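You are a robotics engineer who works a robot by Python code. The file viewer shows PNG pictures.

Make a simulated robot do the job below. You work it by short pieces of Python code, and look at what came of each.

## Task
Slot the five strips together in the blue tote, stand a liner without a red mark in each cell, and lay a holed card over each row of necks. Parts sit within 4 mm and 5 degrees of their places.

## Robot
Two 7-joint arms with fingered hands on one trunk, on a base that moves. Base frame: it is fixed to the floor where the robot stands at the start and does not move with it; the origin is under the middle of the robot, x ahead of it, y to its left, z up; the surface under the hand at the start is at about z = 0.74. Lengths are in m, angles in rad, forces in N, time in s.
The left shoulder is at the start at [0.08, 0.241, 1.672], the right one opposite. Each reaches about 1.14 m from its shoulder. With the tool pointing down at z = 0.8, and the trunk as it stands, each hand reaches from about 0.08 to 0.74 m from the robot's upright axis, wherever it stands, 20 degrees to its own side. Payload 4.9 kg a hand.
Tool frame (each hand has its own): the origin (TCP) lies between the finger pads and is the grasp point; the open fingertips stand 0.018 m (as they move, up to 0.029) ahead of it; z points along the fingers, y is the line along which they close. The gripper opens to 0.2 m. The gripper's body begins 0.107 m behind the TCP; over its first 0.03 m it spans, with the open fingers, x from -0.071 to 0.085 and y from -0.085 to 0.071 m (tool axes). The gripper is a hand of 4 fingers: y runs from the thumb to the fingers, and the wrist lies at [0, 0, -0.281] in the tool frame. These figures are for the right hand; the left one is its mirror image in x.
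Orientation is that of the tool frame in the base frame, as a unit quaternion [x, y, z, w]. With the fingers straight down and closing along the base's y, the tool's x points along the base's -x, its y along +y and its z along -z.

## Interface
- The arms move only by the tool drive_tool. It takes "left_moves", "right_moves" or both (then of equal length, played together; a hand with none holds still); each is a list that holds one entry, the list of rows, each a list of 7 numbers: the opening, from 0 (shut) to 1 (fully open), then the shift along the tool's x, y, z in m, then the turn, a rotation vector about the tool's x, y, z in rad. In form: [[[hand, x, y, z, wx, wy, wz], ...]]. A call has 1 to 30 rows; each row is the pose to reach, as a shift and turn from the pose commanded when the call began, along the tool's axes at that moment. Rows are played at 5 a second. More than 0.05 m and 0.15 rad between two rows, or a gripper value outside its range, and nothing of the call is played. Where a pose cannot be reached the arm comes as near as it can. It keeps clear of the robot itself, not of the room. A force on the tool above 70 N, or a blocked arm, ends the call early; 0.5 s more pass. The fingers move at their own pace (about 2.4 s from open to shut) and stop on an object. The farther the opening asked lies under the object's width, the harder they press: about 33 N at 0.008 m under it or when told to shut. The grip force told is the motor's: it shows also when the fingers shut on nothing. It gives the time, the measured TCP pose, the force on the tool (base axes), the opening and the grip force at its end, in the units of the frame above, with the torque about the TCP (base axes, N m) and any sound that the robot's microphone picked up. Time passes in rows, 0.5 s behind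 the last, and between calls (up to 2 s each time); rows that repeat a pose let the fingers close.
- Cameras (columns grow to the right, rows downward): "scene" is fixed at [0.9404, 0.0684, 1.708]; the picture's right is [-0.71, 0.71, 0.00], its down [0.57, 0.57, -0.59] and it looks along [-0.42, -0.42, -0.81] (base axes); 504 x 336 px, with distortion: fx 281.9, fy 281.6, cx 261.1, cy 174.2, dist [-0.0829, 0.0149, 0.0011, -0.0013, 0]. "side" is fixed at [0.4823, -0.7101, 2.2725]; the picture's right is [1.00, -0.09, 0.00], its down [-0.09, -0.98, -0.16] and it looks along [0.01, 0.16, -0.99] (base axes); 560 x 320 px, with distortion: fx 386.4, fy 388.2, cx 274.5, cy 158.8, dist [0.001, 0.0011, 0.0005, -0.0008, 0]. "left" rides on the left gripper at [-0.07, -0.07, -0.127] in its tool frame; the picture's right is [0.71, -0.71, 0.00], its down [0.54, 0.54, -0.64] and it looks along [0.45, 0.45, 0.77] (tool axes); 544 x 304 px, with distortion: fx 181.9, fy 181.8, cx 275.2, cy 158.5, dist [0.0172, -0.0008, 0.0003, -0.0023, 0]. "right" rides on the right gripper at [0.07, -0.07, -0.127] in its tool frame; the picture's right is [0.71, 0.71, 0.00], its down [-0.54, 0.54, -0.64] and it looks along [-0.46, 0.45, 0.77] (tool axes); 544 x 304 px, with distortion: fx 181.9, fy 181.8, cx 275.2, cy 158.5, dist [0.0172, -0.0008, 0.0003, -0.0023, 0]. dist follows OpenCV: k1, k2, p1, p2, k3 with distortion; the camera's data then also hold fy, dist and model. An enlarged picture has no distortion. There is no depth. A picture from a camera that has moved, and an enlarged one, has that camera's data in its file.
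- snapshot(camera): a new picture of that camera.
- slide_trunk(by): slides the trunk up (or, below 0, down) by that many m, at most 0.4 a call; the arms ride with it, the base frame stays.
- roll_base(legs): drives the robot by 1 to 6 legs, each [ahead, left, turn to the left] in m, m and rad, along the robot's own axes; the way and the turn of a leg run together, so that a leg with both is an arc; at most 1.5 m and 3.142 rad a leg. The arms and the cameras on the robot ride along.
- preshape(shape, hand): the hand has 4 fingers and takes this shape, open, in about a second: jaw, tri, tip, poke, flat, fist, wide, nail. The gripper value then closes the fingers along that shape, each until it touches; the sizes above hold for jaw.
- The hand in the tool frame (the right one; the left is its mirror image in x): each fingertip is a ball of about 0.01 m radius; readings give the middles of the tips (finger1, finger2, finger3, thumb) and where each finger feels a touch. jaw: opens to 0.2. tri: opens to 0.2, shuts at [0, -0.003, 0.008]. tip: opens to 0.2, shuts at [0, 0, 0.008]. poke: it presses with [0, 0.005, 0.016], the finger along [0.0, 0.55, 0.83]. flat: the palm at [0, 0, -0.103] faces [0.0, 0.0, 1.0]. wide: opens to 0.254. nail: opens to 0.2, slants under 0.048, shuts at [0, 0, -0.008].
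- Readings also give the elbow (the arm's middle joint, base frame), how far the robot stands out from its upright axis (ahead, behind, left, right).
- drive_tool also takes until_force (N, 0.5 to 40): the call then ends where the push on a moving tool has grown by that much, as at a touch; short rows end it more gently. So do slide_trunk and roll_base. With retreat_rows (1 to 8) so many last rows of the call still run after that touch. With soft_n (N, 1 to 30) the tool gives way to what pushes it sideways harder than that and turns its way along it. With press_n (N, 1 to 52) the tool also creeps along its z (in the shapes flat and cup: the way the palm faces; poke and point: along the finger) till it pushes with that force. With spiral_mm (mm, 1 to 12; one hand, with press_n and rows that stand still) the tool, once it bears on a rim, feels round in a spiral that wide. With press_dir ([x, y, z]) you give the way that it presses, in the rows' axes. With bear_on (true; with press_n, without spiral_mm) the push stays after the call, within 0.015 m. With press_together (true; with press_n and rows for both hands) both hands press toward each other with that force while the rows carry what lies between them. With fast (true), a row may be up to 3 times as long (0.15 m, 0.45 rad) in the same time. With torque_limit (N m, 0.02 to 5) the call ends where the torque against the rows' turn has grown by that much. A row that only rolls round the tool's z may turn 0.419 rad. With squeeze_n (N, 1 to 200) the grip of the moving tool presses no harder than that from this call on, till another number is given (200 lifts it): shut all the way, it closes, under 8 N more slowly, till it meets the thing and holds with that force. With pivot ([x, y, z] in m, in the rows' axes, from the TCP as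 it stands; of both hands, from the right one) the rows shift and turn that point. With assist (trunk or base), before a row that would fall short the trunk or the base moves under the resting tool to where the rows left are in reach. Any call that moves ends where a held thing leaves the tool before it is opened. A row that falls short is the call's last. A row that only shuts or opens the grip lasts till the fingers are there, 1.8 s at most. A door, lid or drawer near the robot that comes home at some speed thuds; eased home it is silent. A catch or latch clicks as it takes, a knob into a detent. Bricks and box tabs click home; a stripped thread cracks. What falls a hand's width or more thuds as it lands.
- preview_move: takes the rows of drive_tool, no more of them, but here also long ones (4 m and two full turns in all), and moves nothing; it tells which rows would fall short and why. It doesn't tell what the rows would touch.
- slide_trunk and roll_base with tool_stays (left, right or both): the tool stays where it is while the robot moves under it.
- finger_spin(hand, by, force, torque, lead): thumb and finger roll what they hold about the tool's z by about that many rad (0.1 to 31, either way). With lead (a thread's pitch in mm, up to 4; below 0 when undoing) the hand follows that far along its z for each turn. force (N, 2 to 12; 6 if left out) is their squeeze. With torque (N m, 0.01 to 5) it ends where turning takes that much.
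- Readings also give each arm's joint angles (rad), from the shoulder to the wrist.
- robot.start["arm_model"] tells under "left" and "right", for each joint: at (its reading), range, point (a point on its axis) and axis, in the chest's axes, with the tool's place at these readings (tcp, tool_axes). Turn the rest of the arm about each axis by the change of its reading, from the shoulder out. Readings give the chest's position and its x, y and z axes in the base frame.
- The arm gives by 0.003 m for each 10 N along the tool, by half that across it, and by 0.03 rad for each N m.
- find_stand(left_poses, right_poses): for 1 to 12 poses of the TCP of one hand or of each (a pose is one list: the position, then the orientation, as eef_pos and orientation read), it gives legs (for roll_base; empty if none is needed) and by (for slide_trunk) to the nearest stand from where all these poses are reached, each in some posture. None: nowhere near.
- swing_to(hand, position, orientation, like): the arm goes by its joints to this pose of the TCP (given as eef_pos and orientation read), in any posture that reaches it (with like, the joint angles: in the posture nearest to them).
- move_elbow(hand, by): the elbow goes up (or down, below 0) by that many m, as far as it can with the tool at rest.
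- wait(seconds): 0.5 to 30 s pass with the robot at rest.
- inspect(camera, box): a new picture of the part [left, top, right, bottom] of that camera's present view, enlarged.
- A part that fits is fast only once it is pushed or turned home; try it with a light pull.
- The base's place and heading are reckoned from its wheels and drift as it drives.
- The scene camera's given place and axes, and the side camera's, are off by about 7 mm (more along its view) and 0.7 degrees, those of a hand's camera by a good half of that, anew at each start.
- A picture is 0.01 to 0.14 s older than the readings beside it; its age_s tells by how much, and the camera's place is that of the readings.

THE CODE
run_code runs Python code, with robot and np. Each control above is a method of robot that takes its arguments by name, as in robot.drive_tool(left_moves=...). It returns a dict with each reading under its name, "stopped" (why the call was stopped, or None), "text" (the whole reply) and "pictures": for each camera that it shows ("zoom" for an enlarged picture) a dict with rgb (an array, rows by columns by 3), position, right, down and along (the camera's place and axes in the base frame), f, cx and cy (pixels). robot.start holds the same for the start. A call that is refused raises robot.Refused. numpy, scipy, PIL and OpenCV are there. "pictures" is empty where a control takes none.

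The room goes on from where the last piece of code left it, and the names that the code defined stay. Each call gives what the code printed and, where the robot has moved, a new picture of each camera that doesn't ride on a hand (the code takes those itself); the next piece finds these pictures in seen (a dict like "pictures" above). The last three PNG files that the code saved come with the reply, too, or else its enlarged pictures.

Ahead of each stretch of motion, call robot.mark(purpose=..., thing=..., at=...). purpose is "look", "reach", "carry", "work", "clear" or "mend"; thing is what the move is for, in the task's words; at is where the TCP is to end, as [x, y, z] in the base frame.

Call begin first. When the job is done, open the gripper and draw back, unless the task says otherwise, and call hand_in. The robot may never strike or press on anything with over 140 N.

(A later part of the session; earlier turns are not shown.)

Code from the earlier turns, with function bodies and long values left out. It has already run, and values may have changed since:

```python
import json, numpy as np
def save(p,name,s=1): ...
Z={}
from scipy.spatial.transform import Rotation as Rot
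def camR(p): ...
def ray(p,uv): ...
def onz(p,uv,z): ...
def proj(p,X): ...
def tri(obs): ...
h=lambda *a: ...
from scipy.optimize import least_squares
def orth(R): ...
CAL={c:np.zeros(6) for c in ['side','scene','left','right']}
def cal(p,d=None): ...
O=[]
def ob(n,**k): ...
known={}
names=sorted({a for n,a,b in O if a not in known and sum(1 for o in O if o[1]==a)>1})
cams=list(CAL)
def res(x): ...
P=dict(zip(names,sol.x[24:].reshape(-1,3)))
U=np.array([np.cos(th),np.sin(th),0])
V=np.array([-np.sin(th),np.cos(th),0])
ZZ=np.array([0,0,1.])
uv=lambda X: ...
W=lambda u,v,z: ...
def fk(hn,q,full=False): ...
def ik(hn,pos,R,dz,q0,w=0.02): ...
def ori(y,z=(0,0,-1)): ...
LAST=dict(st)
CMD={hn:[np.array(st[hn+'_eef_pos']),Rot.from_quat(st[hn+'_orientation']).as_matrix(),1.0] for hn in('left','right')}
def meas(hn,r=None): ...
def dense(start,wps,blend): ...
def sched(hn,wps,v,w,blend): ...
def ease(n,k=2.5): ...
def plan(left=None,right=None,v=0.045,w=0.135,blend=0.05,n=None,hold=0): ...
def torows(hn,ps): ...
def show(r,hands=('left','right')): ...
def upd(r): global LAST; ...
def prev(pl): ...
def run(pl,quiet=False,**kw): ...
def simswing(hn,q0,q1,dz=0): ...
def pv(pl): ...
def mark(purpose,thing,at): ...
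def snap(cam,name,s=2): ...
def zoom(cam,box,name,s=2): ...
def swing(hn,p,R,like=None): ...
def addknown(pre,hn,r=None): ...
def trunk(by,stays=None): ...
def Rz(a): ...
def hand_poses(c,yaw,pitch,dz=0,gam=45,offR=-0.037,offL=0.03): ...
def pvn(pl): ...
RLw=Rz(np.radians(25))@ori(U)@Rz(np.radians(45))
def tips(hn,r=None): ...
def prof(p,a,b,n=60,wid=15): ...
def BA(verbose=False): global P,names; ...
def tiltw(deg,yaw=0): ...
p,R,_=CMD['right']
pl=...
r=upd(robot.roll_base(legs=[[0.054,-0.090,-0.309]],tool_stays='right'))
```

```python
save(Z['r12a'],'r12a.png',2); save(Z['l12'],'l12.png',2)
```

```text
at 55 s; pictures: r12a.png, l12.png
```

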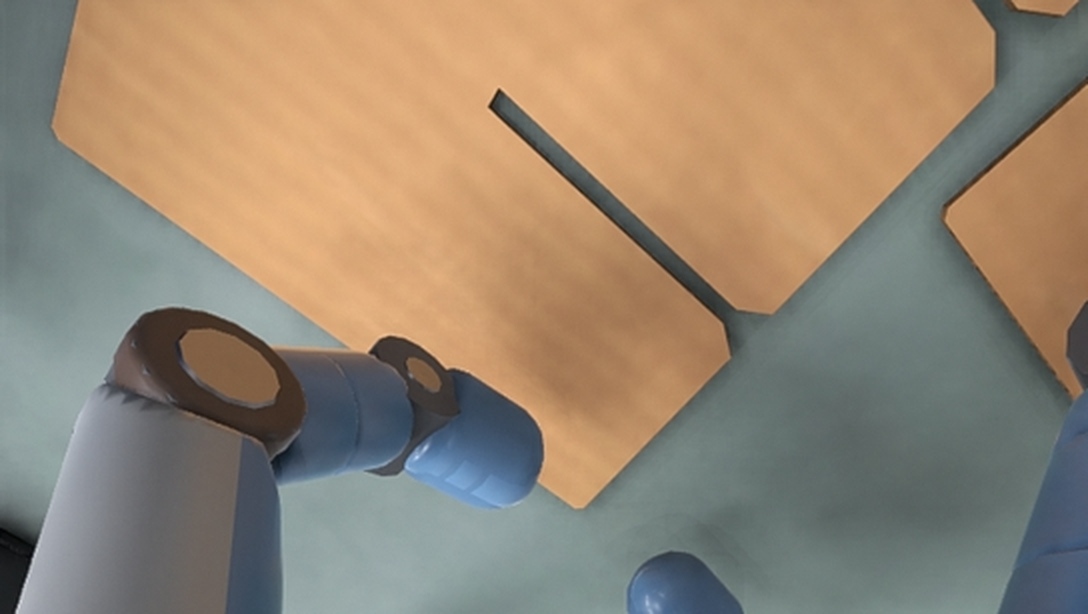

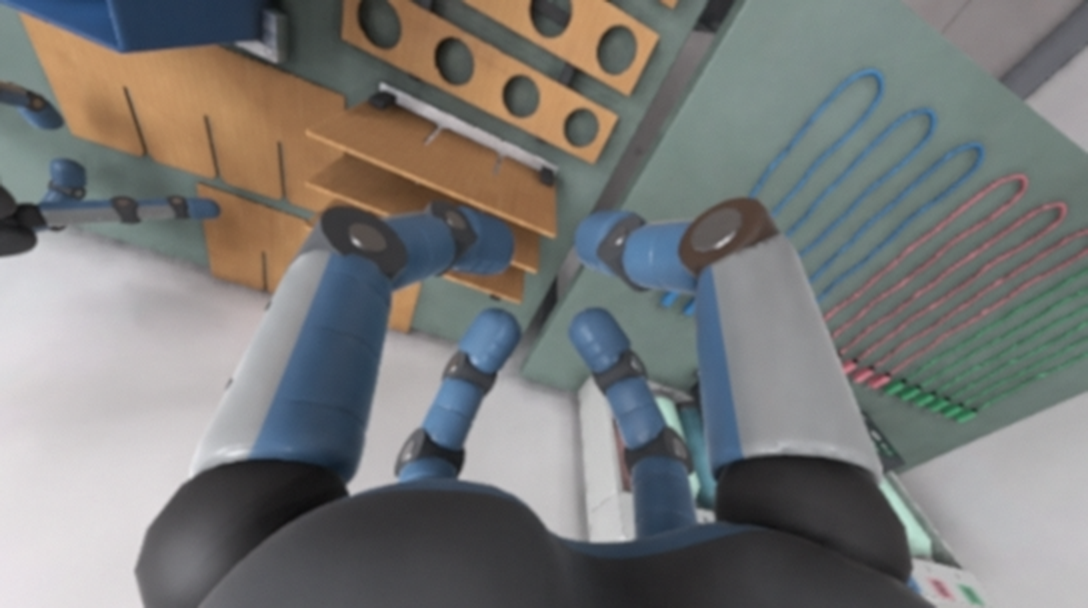

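```python
for n,p in Z.items(): p['era']=0
for n in ('r13','l13','l13a','l13b','r13a'): Z[n]['era']=1
DR=np.zeros(3); KERA={k:0 for k in known}
def drift(X,dr):
    c=W(.7,-.25,0); return (np.array(X)-c)@Rz(dr[2]).T+c+[dr[0],dr[1],0]
def cal(p,d=None,dr=None):
    d=CAL[p['cam']] if d is None else d; dr=DR if dr is None else dr
    R=orth(camR(p)); q=dict(p)
    pos=np.array(p['position'])+R.T@d[3:]; R2=Rot.from_rotvec(d[:3]).as_matrix()@R
    if p['cam'] in('side','scene') or p.get('era',1)==0: pos=drift(pos,dr); R2=R2@Rz(dr[2]).T
    q['position']=pos; q['right'],q['down'],q['along']=R2
    return q
ob('r12a',Qa=(494,98),Qb=(53,128),Qc=(578,508),Qd=(772,314),Qe=(996,85),B_near_r=(941,215))
ob('r13a',Qa=(483,99),Qb=(45,128),Qc=(567,508),Qd=(761,316),Qe=(982,88),B_near_r=(928,217))
ob('l13a',R53=(324,44),R42=(486,11),R52=(496,70),R41=(657,37),R51=(661,96),R40=(822,62),R50=(821,119),tfl=(884,281),Qa=(632,390))
ob('l13b',c3fr=(235,137),c3fl=(796,221),c3nl=(877,80),c3h4=(318,70),c3h3=(475,94),c3h2=(626,118),c3h1=(773,142),c2fl=(914,19),rnl=(684,261),s1r=(348,327),s1l=(883,396),s2r=(313,441),s2l=(806,499),s3l=(743,586))
ob('l12',c3fr=(341,37),c3fl=(593,165),c3nl=(617,114),c3h3=(454,60),c3h2=(520,95),c3h1=(581,127),c2fl=(627,97),c2nl=(660,36),c2h1=(617,49),s1r=(306,132),s1l=(556,237),s2r=(305,184),s2l=(538,271),s3l=(521,303))
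def BA(verbose=False):
    global P,names,DR
    names=sorted({a for n,a,b in O if a not in known and sum(1 for o in O if o[1]==a)>1})
    X0=np.array([P[k] if k in P else (onz(cal(Z[[o[0] for o in O if o[1]==k][0]]),[o[2] for o in O if o[1]==k][0],.7424) if k[0]=='Q' else tri([(cal(Z[n]),b) for n,a,b in O if a==k])[0]) for k in names])
    pics=sorted({o[0] for o in O}); by={n:[(a,b) for m,a,b in O if m==n and (a in names or a in known)] for n in pics}
    def res(x):
        D={c:x[6*i:6*i+6] for i,c in enumerate(cams)}; dr=x[24:27]; Q=dict(zip(names,x[27:].reshape(-1,3))); r=[]
        Q.update({k:(drift(v,dr) if KERA.get(k,1)==0 else v) for k,v in known.items()})
        for n in pics:
            if not by[n]: continue
            e=proj(cal(Z[n],D[Z[n]['cam']],dr),[Q[a] for a,b in by[n]])-np.array([b for a,b in by[n]])
            r.append((e/np.array([[3.0 if a in known else 0.7] for a,b in by[n]])).ravel())
        for c in cams:
            k=1 if c in('side','scene') else .55
            r+=[D[c][:3]/(0.007*k),D[c][3:]/(np.array([.006,.006,.012])*k)]
        r.append(dr/0.005)
        for grp in ([k for k in names if k[0]=='c'],[k for k in names if k[0]=='R']):
            zc=np.array([Q[k][2] for k in grp]); r.append((zc-zc.mean())/0.0007)
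        r.append((np.array([Q[k][2] for k in names if k[0] in 'BNQ' or k.startswith('A_near')])-0.7424)/0.001)
        return np.concatenate(r)
    sol=least_squares(res,np.r_[np.concatenate([CAL[c] for c in cams]),DR,X0.ravel()],loss='soft_l1',x_scale=0.01,max_nfev=25)
    for i,c in enumerate(cams): CAL[c]=sol.x[6*i:6*i+6]
    DR=sol.x[24:27]; P=dict(zip(names,sol.x[27:].reshape(-1,3)))
    sd=np.sqrt(np.diag(np.linalg.inv(sol.jac.T@sol.jac)))
    print(sol.cost,len(sol.fun),'drift',DR,sd[24:27])
    for i,c in enumerate(cams): print(c,CAL[c],sd[6*i:6*i+6])
    if verbose:
        for i,k in enumerate(names):
            if k[0] not in 'cAN' or k in('c1h1','c1h4','c2h1','c2h4','c3h1','c3h4'): print(k,uv(P[k]))
BA(True)
```

```text
88.97795328773157 632 drift [ 0.0004  0.0002 -0.0024] [0.0002 0.0002 0.0012]
side [ 0.0125 -0.0034  0.0029 -0.0037 -0.0032 -0.0052] [0.0021 0.002  0.0008 0.003  0.0032 0.0017]
scene [ 0.0087  0.0047  0.0076 -0.0066 -0.0071 -0.0091] [0.0018 0.0018 0.0013 0.0021 0.002  0.0012]
left [ 0.0023  0.0029 -0.007   0.0035 -0.001  -0.002 ] [0.0017 0.0017 0.0015 0.0009 0.0009 0.0008]
right [ 0.0014 -0.0043  0.0056  0.0006 -0.0006  0.0002] [0.0014 0.0015 0.0014 0.0008 0.0008 0.0006]
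B_far_l [1.0431 0.0512 0.7426]
B_far_r [ 1.0443 -0.2446  0.7432]
B_near_l [0.8827 0.0504 0.7419]
B_near_r [ 0.883  -0.2454  0.7417]
Bslot1 [ 0.9625 -0.0218  0.7426]
Bslot2 [ 0.963  -0.0969  0.7427]
Bslot3 [ 0.9637 -0.1722  0.7423]
Qa [ 0.7928 -0.2976  0.7422]
Qb [ 0.7184 -0.3729  0.7424]
Qc [ 0.8762 -0.3646  0.7424]
Qd [ 0.8729 -0.2855  0.7424]
Qe [ 0.8692 -0.2254  0.7424]
Qfr [ 0.8817 -0.4234  0.7424]
Qs1 [ 0.7831 -0.2086  0.7423]
Qs2 [ 0.7891 -0.283   0.7422]
Qs3 [ 0.7953 -0.3583  0.7423]
R02 [ 0.4752 -0.3417  0.7483]
R03 [ 0.4747 -0.4173  0.7485]
R12 [ 0.4975 -0.3416  0.7483]
R13 [ 0.4967 -0.4171  0.7486]
R20 [ 0.5505 -0.1915  0.7483]
R21 [ 0.5502 -0.2665  0.7484]
R22 [ 0.5503 -0.3418  0.7482]
R23 [ 0.5503 -0.4175  0.7484]
R30 [ 0.5726 -0.1914  0.7483]
R31 [ 0.572  -0.2666  0.7483]
R32 [ 0.5721 -0.3417  0.7482]
R33 [ 0.5722 -0.4174  0.7483]
R40 [ 0.6261 -0.1913  0.7483]
R41 [ 0.626  -0.2663  0.7482]
R42 [ 0.6262 -0.3416  0.7481]
R43 [ 0.6257 -0.4177  0.7486]
R50 [ 0.6478 -0.1912  0.7483]
R51 [ 0.6479 -0.2665  0.7482]
R52 [ 0.6476 -0.3418  0.7482]
R53 [ 0.6476 -0.4174  0.7484]
c1h1 [0.4525 0.1775 0.7577]
c1h4 [ 0.4519 -0.0479  0.7577]
c2h1 [0.5322 0.1777 0.7577]
c2h4 [ 0.5317 -0.0478  0.7578]
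c3h1 [0.6116 0.1776 0.7576]
c3h4 [ 0.6114 -0.0481  0.7578]
rfr [ 0.8758 -0.0446  0.7442]
rnl [0.6669 0.1743 0.7427]
s1l [0.6814 0.1746 0.9042]
s1r [ 0.6816 -0.0454  0.9055]
s2l [0.7264 0.174  0.9044]
s2r [ 0.7265 -0.0455  0.9051]
s3l [0.7712 0.1741 0.9044]
s3r [ 0.7709 -0.0454  0.9053]
tfl [ 0.6753 -0.1511  0.9158]
tfr [ 0.6755 -0.4571  0.9123]
tnr [ 0.4478 -0.4563  0.914 ]
at 55 s; pictures: none, as the robot has not moved
```

```python
mark('reach','near long strip (slotted edge)',W(.866,-.346,.747))
R=tiltw(6,-3); p=W(.867,-.3455,.7772)
ps=[[p+[0,0,-d],R,0.2] for d in (0.005,0.010,0.015,0.020,0.023,0.026,0.028,0.030,0.032,0.034,0.036)]
r=run({'right':ps},until_force=2.5); tips('right')
def wtouch(hn,r=None):
    r=r or LAST; p,R=meas(hn,r)
    for i,t in enumerate(r.get(hn+'_touch') or []):
        if t is not None: print('   f',i,'touch world',uv(p+R@np.array(t)),'rel',uv(R@(np.array(t)-r[hn+'_fingertips'][i])))
wtouch('right'); zoom('right',[230,100,340,190],'r14')
```

```text
t 58.3 stopped stopped in row 11 (right hand): the force on the tool changed by as much as was asked; the commanded pose now lies on the row's line, as far along as the tool got chest z 1.4503
  right uvz [ 0.8696 -0.3433  0.745 ] err [0. 0. 0.] rot [0. 0. 0.] F [-0.2 -0.4  1.1] M [-0.   -0.02 -0.03] w 0.0406 g 0.1 
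     q [-0.04, 0.846, 0.302, 0.454, -0.237, -1.386, -0.04] elbow [ 0.5087 -0.3178  1.1827]
  | right_touch: [-, [0.0003, 0.031, 0.0013], -, -]
  | right joints allow a turn about the tool's z of: [3.142, -2.967]
  | stopped in row 11 (right hand): the force on the tool changed by as much as was asked; the commanded pose now lies on the row's line, as far along as the tool got
   tips [[0.1441, 0.0003, -0.0103], [-0.0001, 0.0304, -0.0077], [-0.1457, 0.0001, -0.0128], [-0.0012, -0.0307, -0.0075]] touch [None, [0.0003, 0.031, 0.0013], None, None]
   f 1 touch world [ 0.9003 -0.3447  0.7404] rel [-0.0003  0.0004 -0.009 ]
at 58 s; pictures: scene, side, r14.png
```

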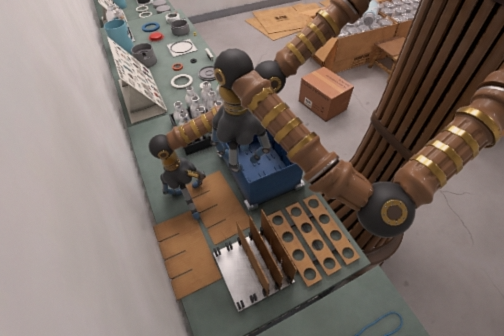

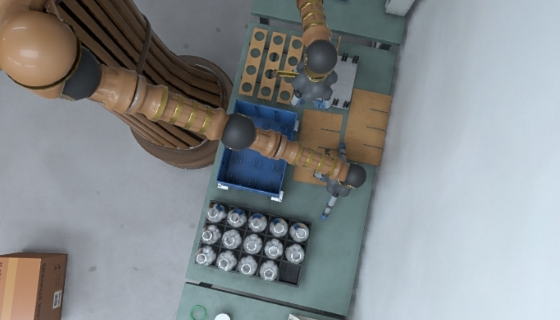

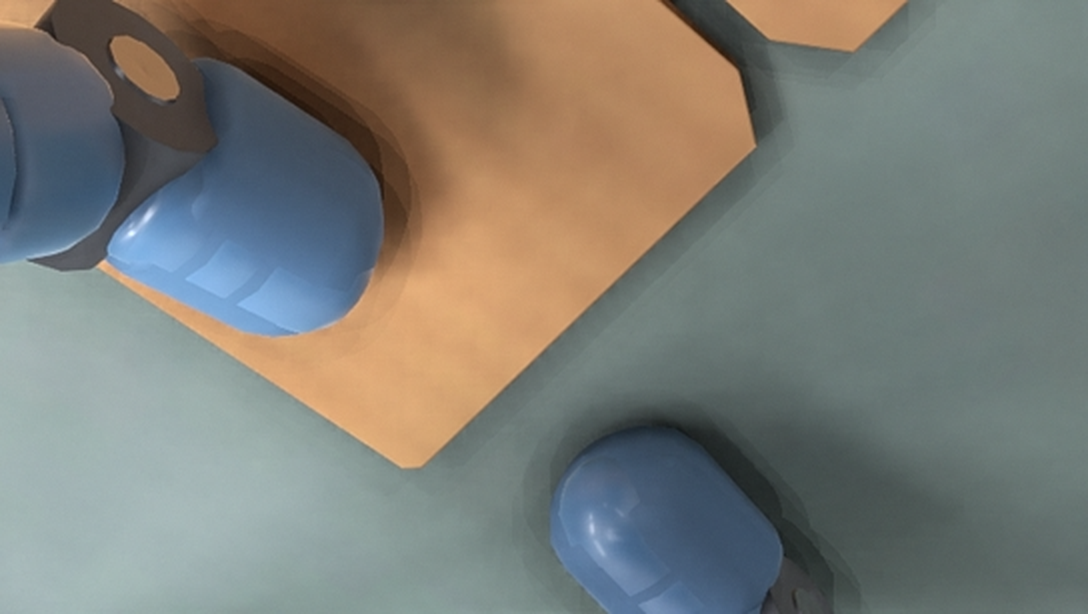

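```python
mark('work','near long strip',W(.81,-.346,.745))
p=CMD['right'][0].copy(); R=tiltw(5,-4)
r=run(plan(right=[(p-0.048*U-0.002*V,R,0.2)],v=0.008),press_n=2,press_dir=[float(x) for x in CMD['right'][1].T@(-ZZ)]); tips('right'); wtouch('right')
snap('right','r15'); zoom('right',[230,100,340,190],'r15a'); zoom('side',[270,85,400,210],'s15')
```

```text
t 60.5 stopped None chest z 1.4503
  right uvz [ 0.8198 -0.346   0.7442] err [0. 0. 0.] rot [0. 0. 0.] F [0.4 0.3 2.8] M [-0.02 -0.08 -0.02] w 0.0406 g 0.0 
     q [-0.117, 0.602, 0.323, 0.904, -0.188, -1.569, -0.068] elbow [ 0.4334 -0.299   1.1049]
  | right_touch: [-, [-0.0008, 0.03, 0.0013], -, -]
  | right joints allow a turn about the tool's z of: [3.316, -3.142]
   tips [[0.1441, 0.0003, -0.0103], [-0.0008, 0.0287, -0.0095], [-0.1457, 0.0001, -0.0128], [-0.0012, -0.0307, -0.0075]] touch [None, [-0.0008, 0.03, 0.0013], None, None]
   f 1 touch world [ 0.8494 -0.3487  0.7401] rel [ 0.0003 -0.     -0.0109]
at 61 s; pictures: scene, side, r15.png, r15a.png, s15.png
```

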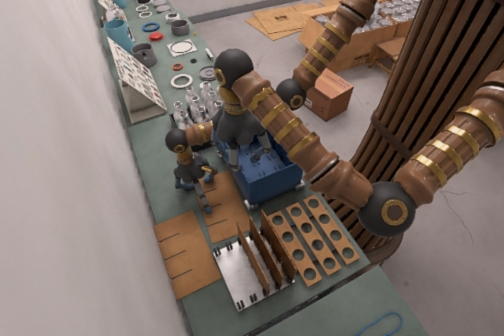

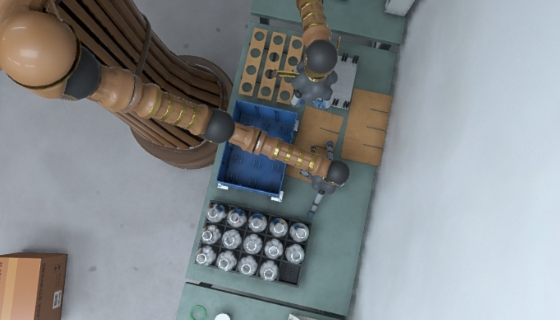

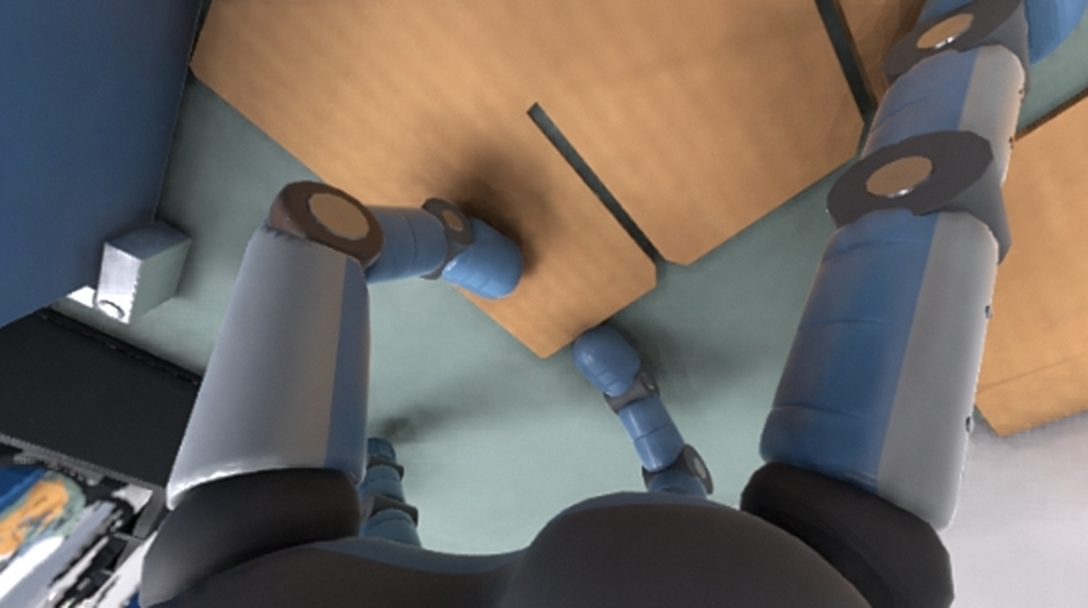

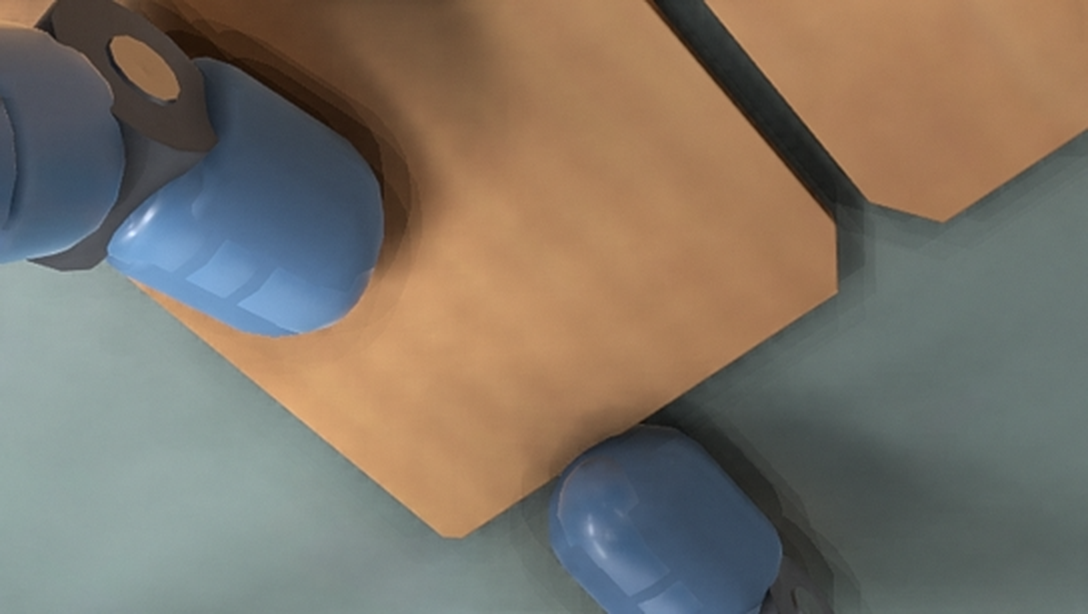

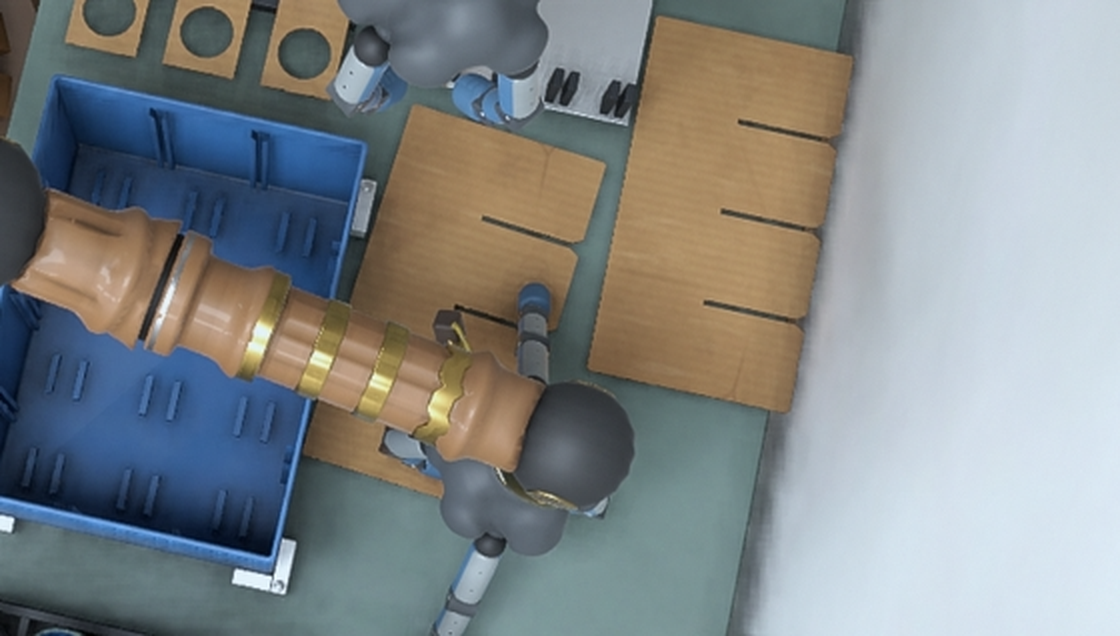

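```python
q=cal(Z['r15a'])
e0=onz(q,h(464,537),.7424); e1=onz(q,h(837,292),.7424); e2=onz(q,h(1088,130),.7424)
d=(e2-e0)/np.linalg.norm(e2-e0); nrm=np.cross(d,ZZ)
p,R=meas('right'); ball=p+R@np.array([-0.0003,0.0295,-0.008])
print('edge',uv(e0),uv(e1),uv(e2),'yaw',np.degrees(np.arctan2(-uv(d)[0],uv(d)[1])),'ball',uv(ball),'dist',(ball-e0)@nrm,'along',(ball-e0)@d)
print('ball in picture',(proj(q,ball)+.5)*2-.5, 'radius px',2*q['f']*0.01/((ball-q['position'])@q['along']))
q=cal(Z['r15']); print('near corner',uv(onz(q,h(190,68),.7424)),'slot',uv(onz(q,h(532,107),.7424)))
q=cal(Z['s15']); print([uv(onz(q,h(*a),.7424)) for a in [(414,104),(607,161),(483,218),(455,307)]])
```

```text
edge [ 0.8394 -0.3698  0.7424] [ 0.8447 -0.3071  0.7424] [ 0.8477 -0.2751  0.7424] yaw -5.008535910775779 ball [ 0.8498 -0.3482  0.7495] dist 0.008472604587112355 along 0.0224110267596518
ball in picture [[624.0895 529.9683]] radius px 74.39596946311924
near corner [ 0.6801 -0.357   0.7424] slot [ 0.7648 -0.2926  0.7424]
[array([ 0.7058, -0.0649,  0.7424]), array([ 0.8661, -0.0769,  0.7424]), array([ 0.7788, -0.1443,  0.7424]), array([ 0.7718, -0.2196,  0.7424])]
at 61 s; pictures: none, as the robot has not moved
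```

```python
eH=Rz(np.radians(-4.5))@U
p,R,_=CMD['right']
r=run({'right':[[p-eH*d,R,0.2] for d in (0.002,0.004,0.005,0.006,0.007,0.008,0.009,0.010)]},until_force=5); tips('right'); wtouch('right')
zoom('right',[230,100,340,190],'r16a')
```

```text
t 62.6 stopped stopped in row 8 (right hand): the force on the tool changed by as much as was asked; the commanded pose now lies on the row's line, as far along as the tool got chest z 1.4503
  right uvz [ 0.8153 -0.3444  0.7453] err [0. 0. 0.] rot [0. 0. 0.] F [ 4.8 -0.  -0.6] M [-0.01 -0.01 -0.02] w 0.0398 g 0.0 
     q [-0.129, 0.572, 0.323, 0.96, -0.182, -1.58, -0.066] elbow [ 0.4239 -0.2952  1.0947]
  | right_touch: [-, [0.0042, 0.0249, 0.0014], -, -]
  | right joints allow a turn about the tool's z of: [3.316, -3.142]
  | stopped in row 8 (right hand): the force on the tool changed by as much as was asked; the commanded pose now lies on the row's line, as far along as the tool got
   tips [[0.1441, 0.0003, -0.0103], [0.0012, 0.0305, -0.0069], [-0.1457, 0.0001, -0.0128], [-0.0012, -0.0307, -0.0075]] touch [None, [0.0042, 0.0249, 0.0014], None, None]
   f 1 touch world [ 0.8402 -0.3418  0.742 ] rel [-0.006   0.0034 -0.0079]
at 63 s; pictures: scene, side, r16a.png
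```

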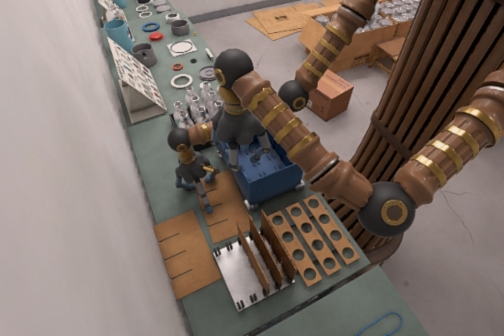

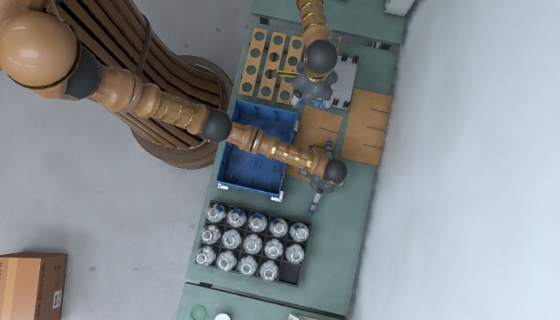

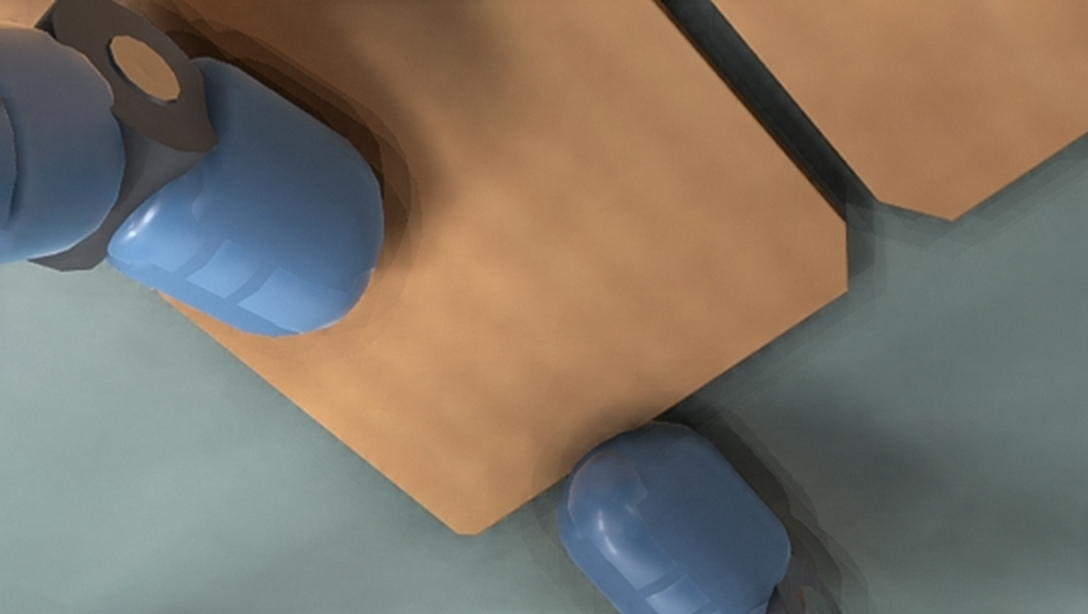

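```python
ctool=np.array([0.002,0.0235,0.0015])
p,R=meas('right'); C0=p+R@ctool; Hh=C0-0.160*eH; print(uv(C0),uv(Hh))
def arcpose(al,Hh,eH,yaw,rad=0.160):
    a=np.radians(al); d=eH*np.cos(a)+ZZ*np.sin(a)
    R=tiltw(5+20*np.clip((al-25)/43,0,1),yaw)
    return Hh+rad*d-R@ctool,R,d
def arc(a0,a1,Hh,eH,yaw,step=3.0,F=3.5,hold=0):
    n=int(np.ceil((a1-a0)/step)); als=a0+(a1-a0)*ease(n+1,1.5)[0]
    p0,R0,_=arcpose(a0,Hh,eH,yaw); dp=CMD['right'][0]-p0
    ps=[]
    for al in als:
        p,R,d=arcpose(al,Hh,eH,yaw); ps.append([p+dp,R,0.2])
    ps+=[ps[-1]]*hold
    d=arcpose((a0+a1)/2,Hh,eH,yaw)[2]
    r=run({'right':ps},press_n=F,press_dir=[float(x) for x in CMD['right'][1].T@(-d)]); wtouch('right')
    p,R=meas('right'); c=p+R@ctool-Hh; print('   radius',np.hypot(c@eH,c[2]),'angle',np.degrees(np.arctan2(c[2],c@eH)),'side',c@np.cross(ZZ,eH))
    return r
mark('work','near long strip',arcpose(68,Hh,eH,-4)[0])
r=arc(0,11,Hh,eH,-4,step=2.0)
snap('right','r17'); zoom('right',[230,100,340,190],'r17a'); zoom('scene',[160,150,250,240],'c17')
```

```text
[ 0.8387 -0.3439  0.7421] [ 0.6792 -0.3314  0.7421]
t 64.5 stopped None chest z 1.4503
  right uvz [ 0.8145 -0.3436  0.775 ] err [0. 0. 0.] rot [0. 0. 0.] F [5.8 0.4 0.7] M [-0.   -0.03  0.03] w 0.0406 g 0.1 
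     q [-0.134, 0.579, 0.321, 1.021, -0.182, -1.669, -0.066] elbow [ 0.4251 -0.2963  1.0969]
  | right_touch: [-, [0.0039, 0.023, 0.001], -, -]
  | right joints allow a turn about the tool's z of: [3.316, -3.142]
   f 1 touch world [ 0.8375 -0.3413  0.7718] rel [-0.0068  0.0052 -0.0093]
   radius 0.16175150503923189 angle 10.398860600577775 side 0.0006338058932253487
at 64 s; pictures: scene, side, r17.png, r17a.png, c17.png
```

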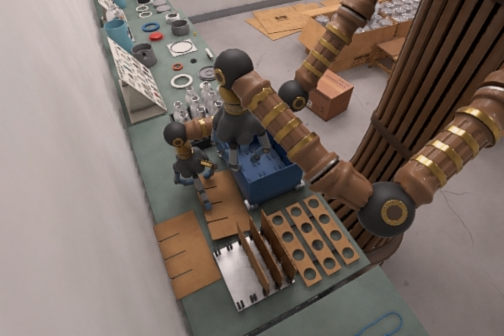

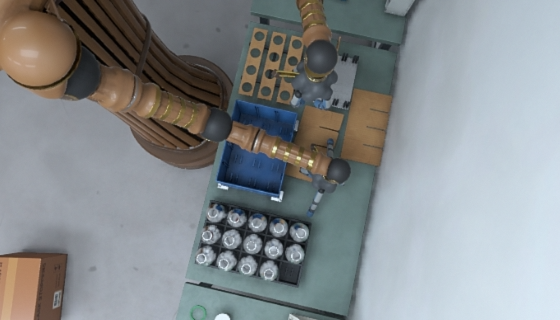

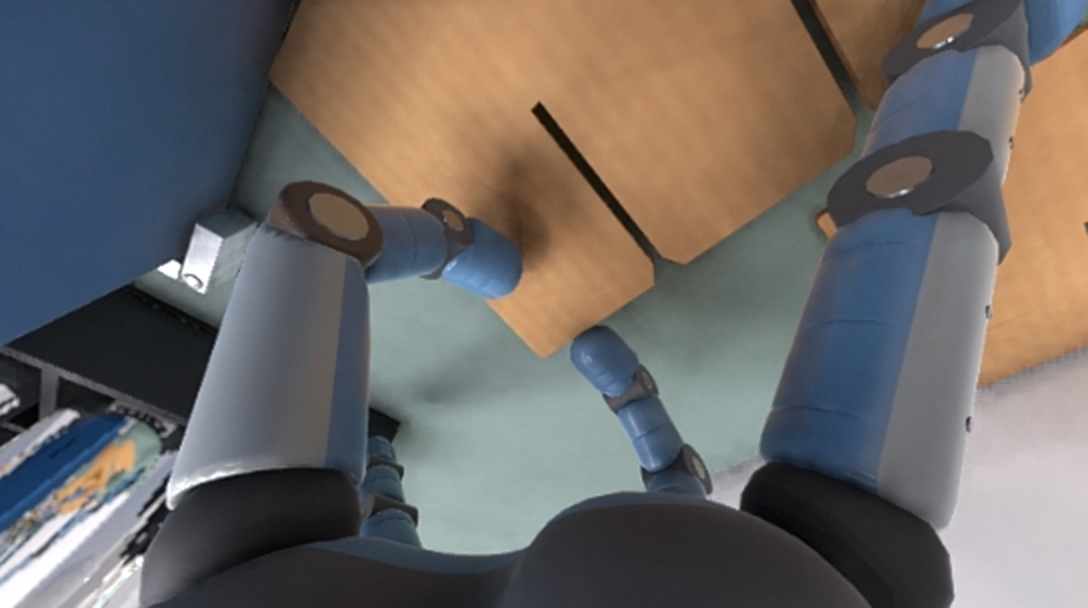

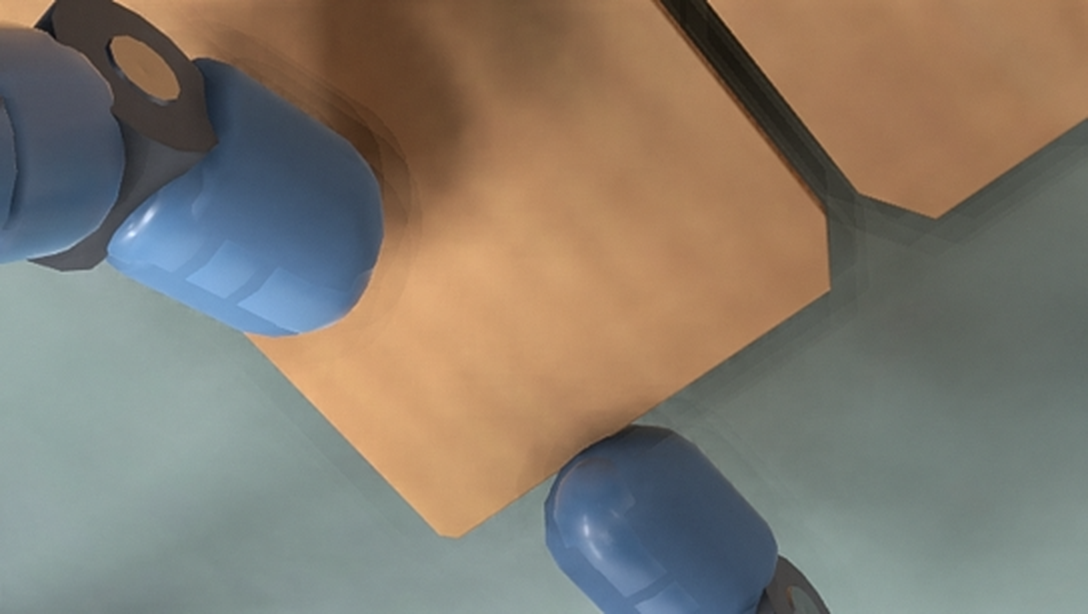

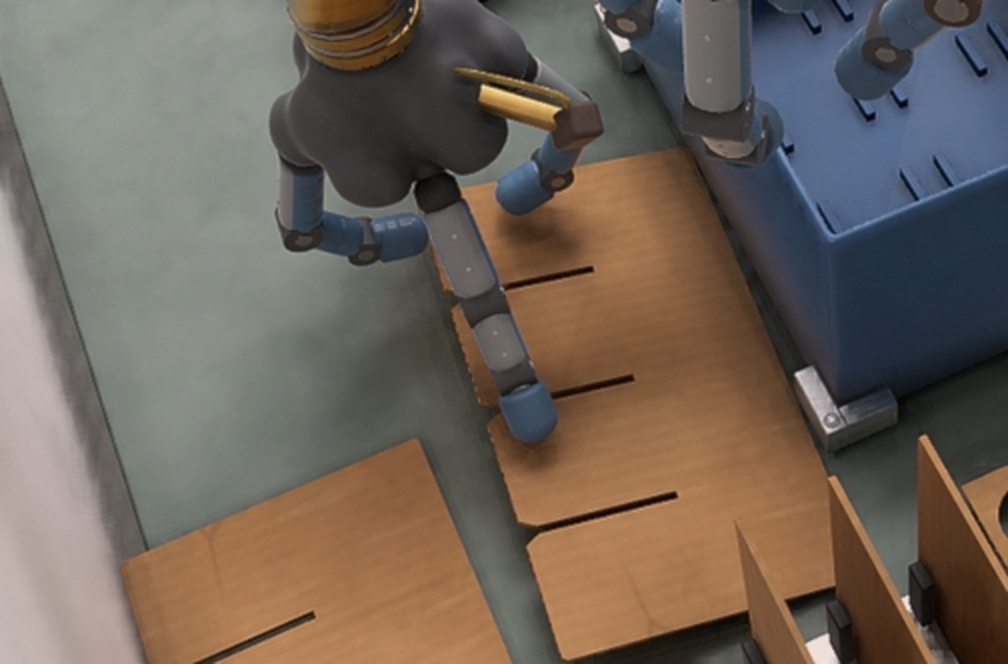

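```python
for a0,a1 in ((11,31),(31,50),(50,68)):
    r=arc(a0,a1,Hh,eH,-4,step=3.5,F=4)
    if r['stopped'] or not r.get('right_touch'): break
snap('right','r18'); snap('left','l18'); zoom('scene',[160,130,280,250],'c18')
```

```text
t 66.3 stopped None chest z 1.4503
  right uvz [ 0.7959 -0.3426  0.8287] err [0. 0. 0.] rot [0. 0. 0.] F [5.4 0.4 2.1] M [ 0.01 -0.08  0.01] w 0.0397 g 0.0 
     q [-0.15, 0.553, 0.318, 1.192, -0.173, -1.848, -0.079] elbow [ 0.4152 -0.2954  1.0906]
  | right_touch: [-, [0.0046, 0.022, 0.0012], -, -]
  | right joints allow a turn about the tool's z of: [3.316, -3.142]
   f 1 touch world [ 0.8178 -0.3394  0.8246] rel [-0.0068  0.0048 -0.0094]
   radius 0.16252555715030922 angle 30.305806608612958 side 0.00035120768544824886
t 68.2 stopped None chest z 1.4492
  right uvz [ 0.7621 -0.3415  0.8723] err [0. 0. 0.] rot [0. 0. 0.] F [ 2.5 -0.   1.6] M [ 0.01 -0.05 -0.01] w 0.0392 g 0.1 
     q [-0.288, 0.627, 0.565, 1.218, -0.379, -2.04, -0.187] elbow [ 0.4348 -0.2584  1.1067]
  | right_touch: [-, [0.0023, 0.0232, 0.0016], -, -]
  | right joints allow a turn about the tool's z of: [2.443, -2.793]
   f 1 touch world [ 0.784  -0.3409  0.8641] rel [-0.0089  0.0036 -0.0079]
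   radius 0.16133066829282317 angle 49.13854704228863 side -0.0015729634974673283
t 72.1 stopped stopped in row 6 (left hand): the force on the tool passed its limit at 101 N (the readings are from after the stop) (hand on the other arm); the commanded pose is now the measured one chest z 1.4534
  right uvz [ 0.727  -0.3437  0.9006] err [0. 0. 0.] rot [0. 0. 0.] F [4.9 2.9 8.8] M [-0.18 -0.12  0.08] w 0.0395 g 0.0 
     q [-0.609, 1.199, 1.751, 1.274, -1.484, -1.621, -0.635] elbow [ 0.5113 -0.1161  1.2831]
  | left_touch: [[-0.0843, 0.0006, -0.0653], -, -, -]
  | right_touch: [-, [0.0005, 0.0258, 0.0028], -, -]
  | right joints allow a turn about the tool's z of: [3.491, -2.443]
  | the right forearm leant on something, up to 63 N
  | hardest press of base, trunk or arm so far: 63 N
  | stops so far: 1, the hardest at 101 N
  | stopped in row 6 (left hand): the force on the tool passed its limit at 101 N (the readings are from after the stop) (hand on the other arm); the commanded pose is now the measured one
   f 1 touch world [ 0.7498 -0.3448  0.8881] rel [-0.009   0.0012 -0.0064]
   radius 0.16375323014188387 angle 64.77925447627987 side -0.0063897397117536415
at 72 s; hardest force stop 101 N; hardest press of base, trunk or arm so far: 63 N; pictures: scene, side, r18.png, l18.png, c18.png
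```

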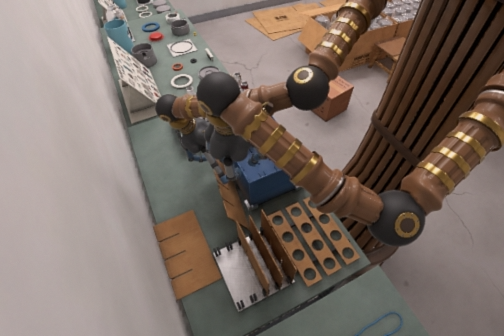

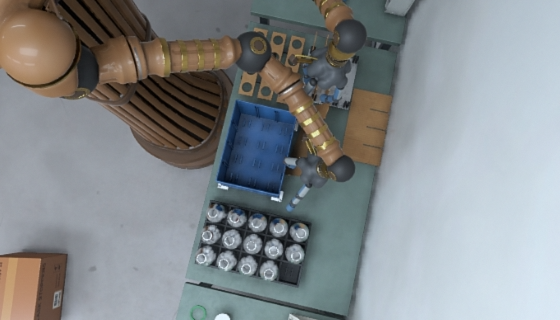

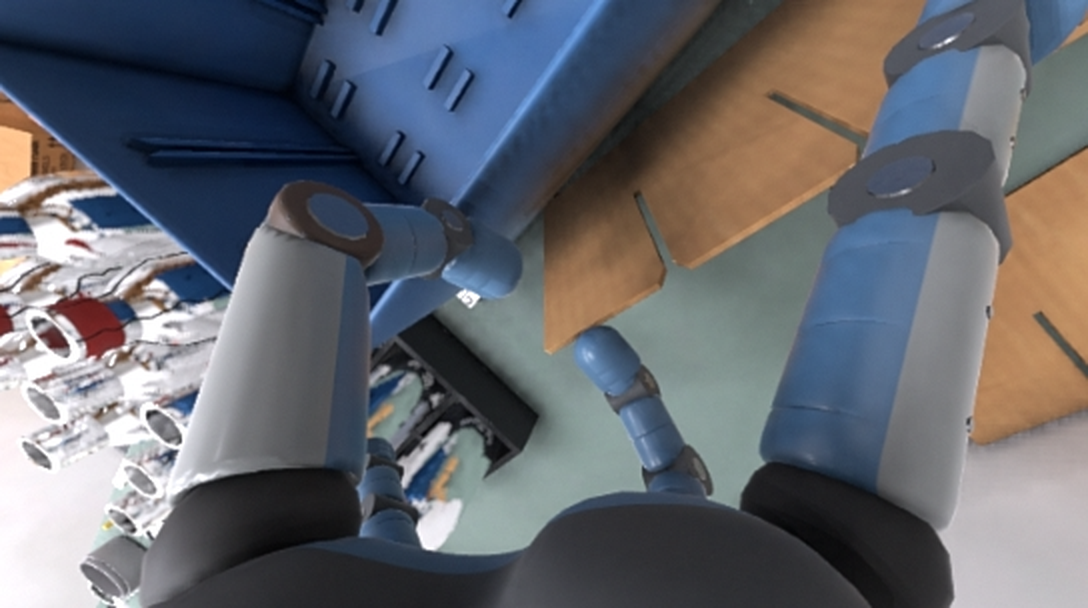

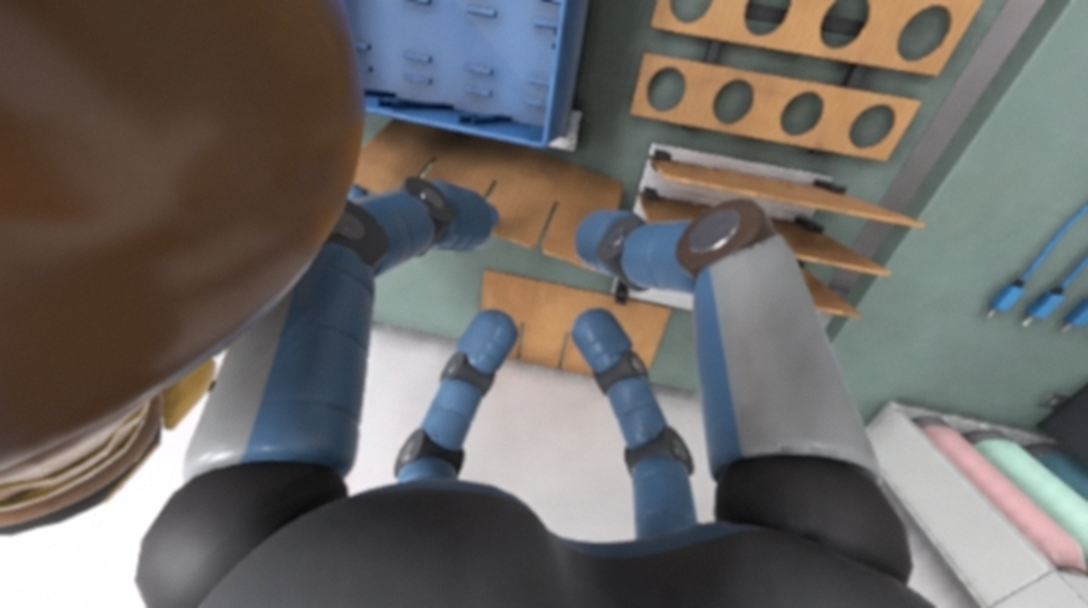

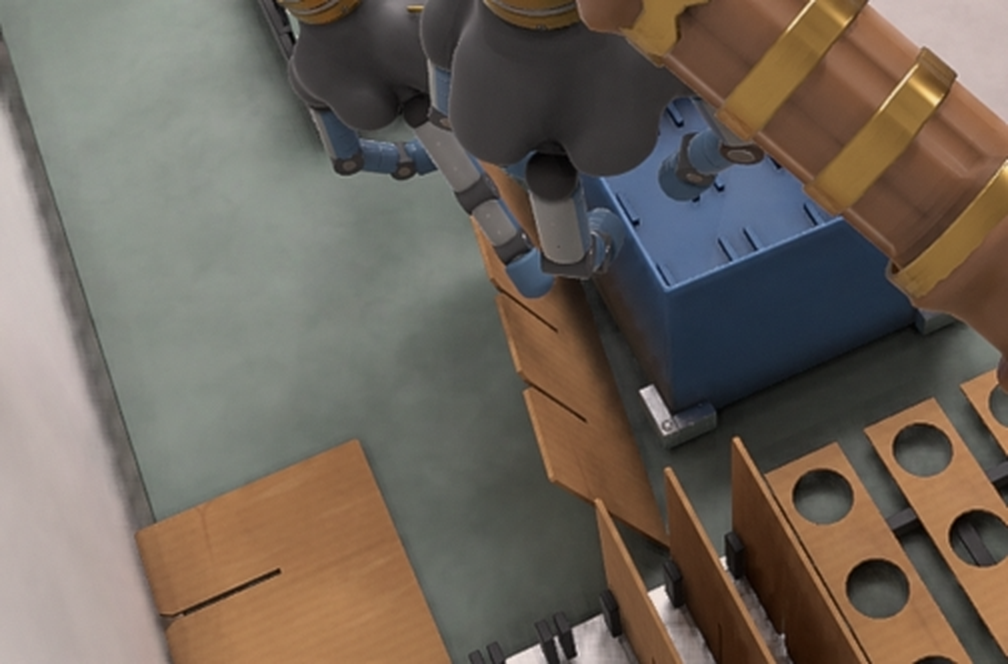

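```python
show(LAST); tips('left')
CMD['left'][0],CMD['left'][1]=meas('left')
zoom('left',[165,50,335,140],'l18a'); zoom('right',[255,0,455,185],'r18a'); zoom('side',[280,90,360,190],'s18')
```

```text
t 72.1 stopped stopped in row 6 (left hand): the force on the tool passed its limit at 101 N (the readings are from after the stop) (hand on the other arm); the commanded pose is now the measured one chest z 1.4534
  left uvz [ 0.7162 -0.1133  1.1138] err [0.0133 0.0204 0.0142] rot [-0.1952  0.1839  0.0308] F [ 6.4  9.5 -3. ] M [-0.51  0.34  0.06] w 0.0506 g 0.0 
     q [0.316, 1.011, -1.075, 1.62, 1.239, -1.925, 0.497] elbow [0.5269 0.2495 1.2327]
  right uvz [ 0.727  -0.3437  0.9006] err [0. 0. 0.] rot [0. 0. 0.] F [4.9 2.9 8.8] M [-0.18 -0.12  0.08] w 0.0395 g 0.0 
     q [-0.609, 1.199, 1.751, 1.274, -1.484, -1.621, -0.635] elbow [ 0.5113 -0.1161  1.2831]
  | left_touch: [[-0.0843, 0.0006, -0.0653], -, -, -]
  | right_touch: [-, [0.0005, 0.0258, 0.0028], -, -]
  | right joints allow a turn about the tool's z of: [3.491, -2.443]
  | the right forearm leant on something, up to 63 N
  | hardest press of base, trunk or arm so far: 63 N
  | stops so far: 1, the hardest at 101 N
  | stopped in row 6 (left hand): the force on the tool passed its limit at 101 N (the readings are from after the stop) (hand on the other arm); the commanded pose is now the measured one
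   tips [[-0.0493, -0.0011, 0.0103], [0.0001, 0.0338, 0.0069], [0.0328, -0.0007, 0.0078], [0.0005, -0.0325, 0.0077]] touch [[-0.0843, 0.0006, -0.0653], None, None, None]
at 72 s; hardest press of base, trunk or arm so far: 63 N; pictures: l18a.png, r18a.png, s18.png
```

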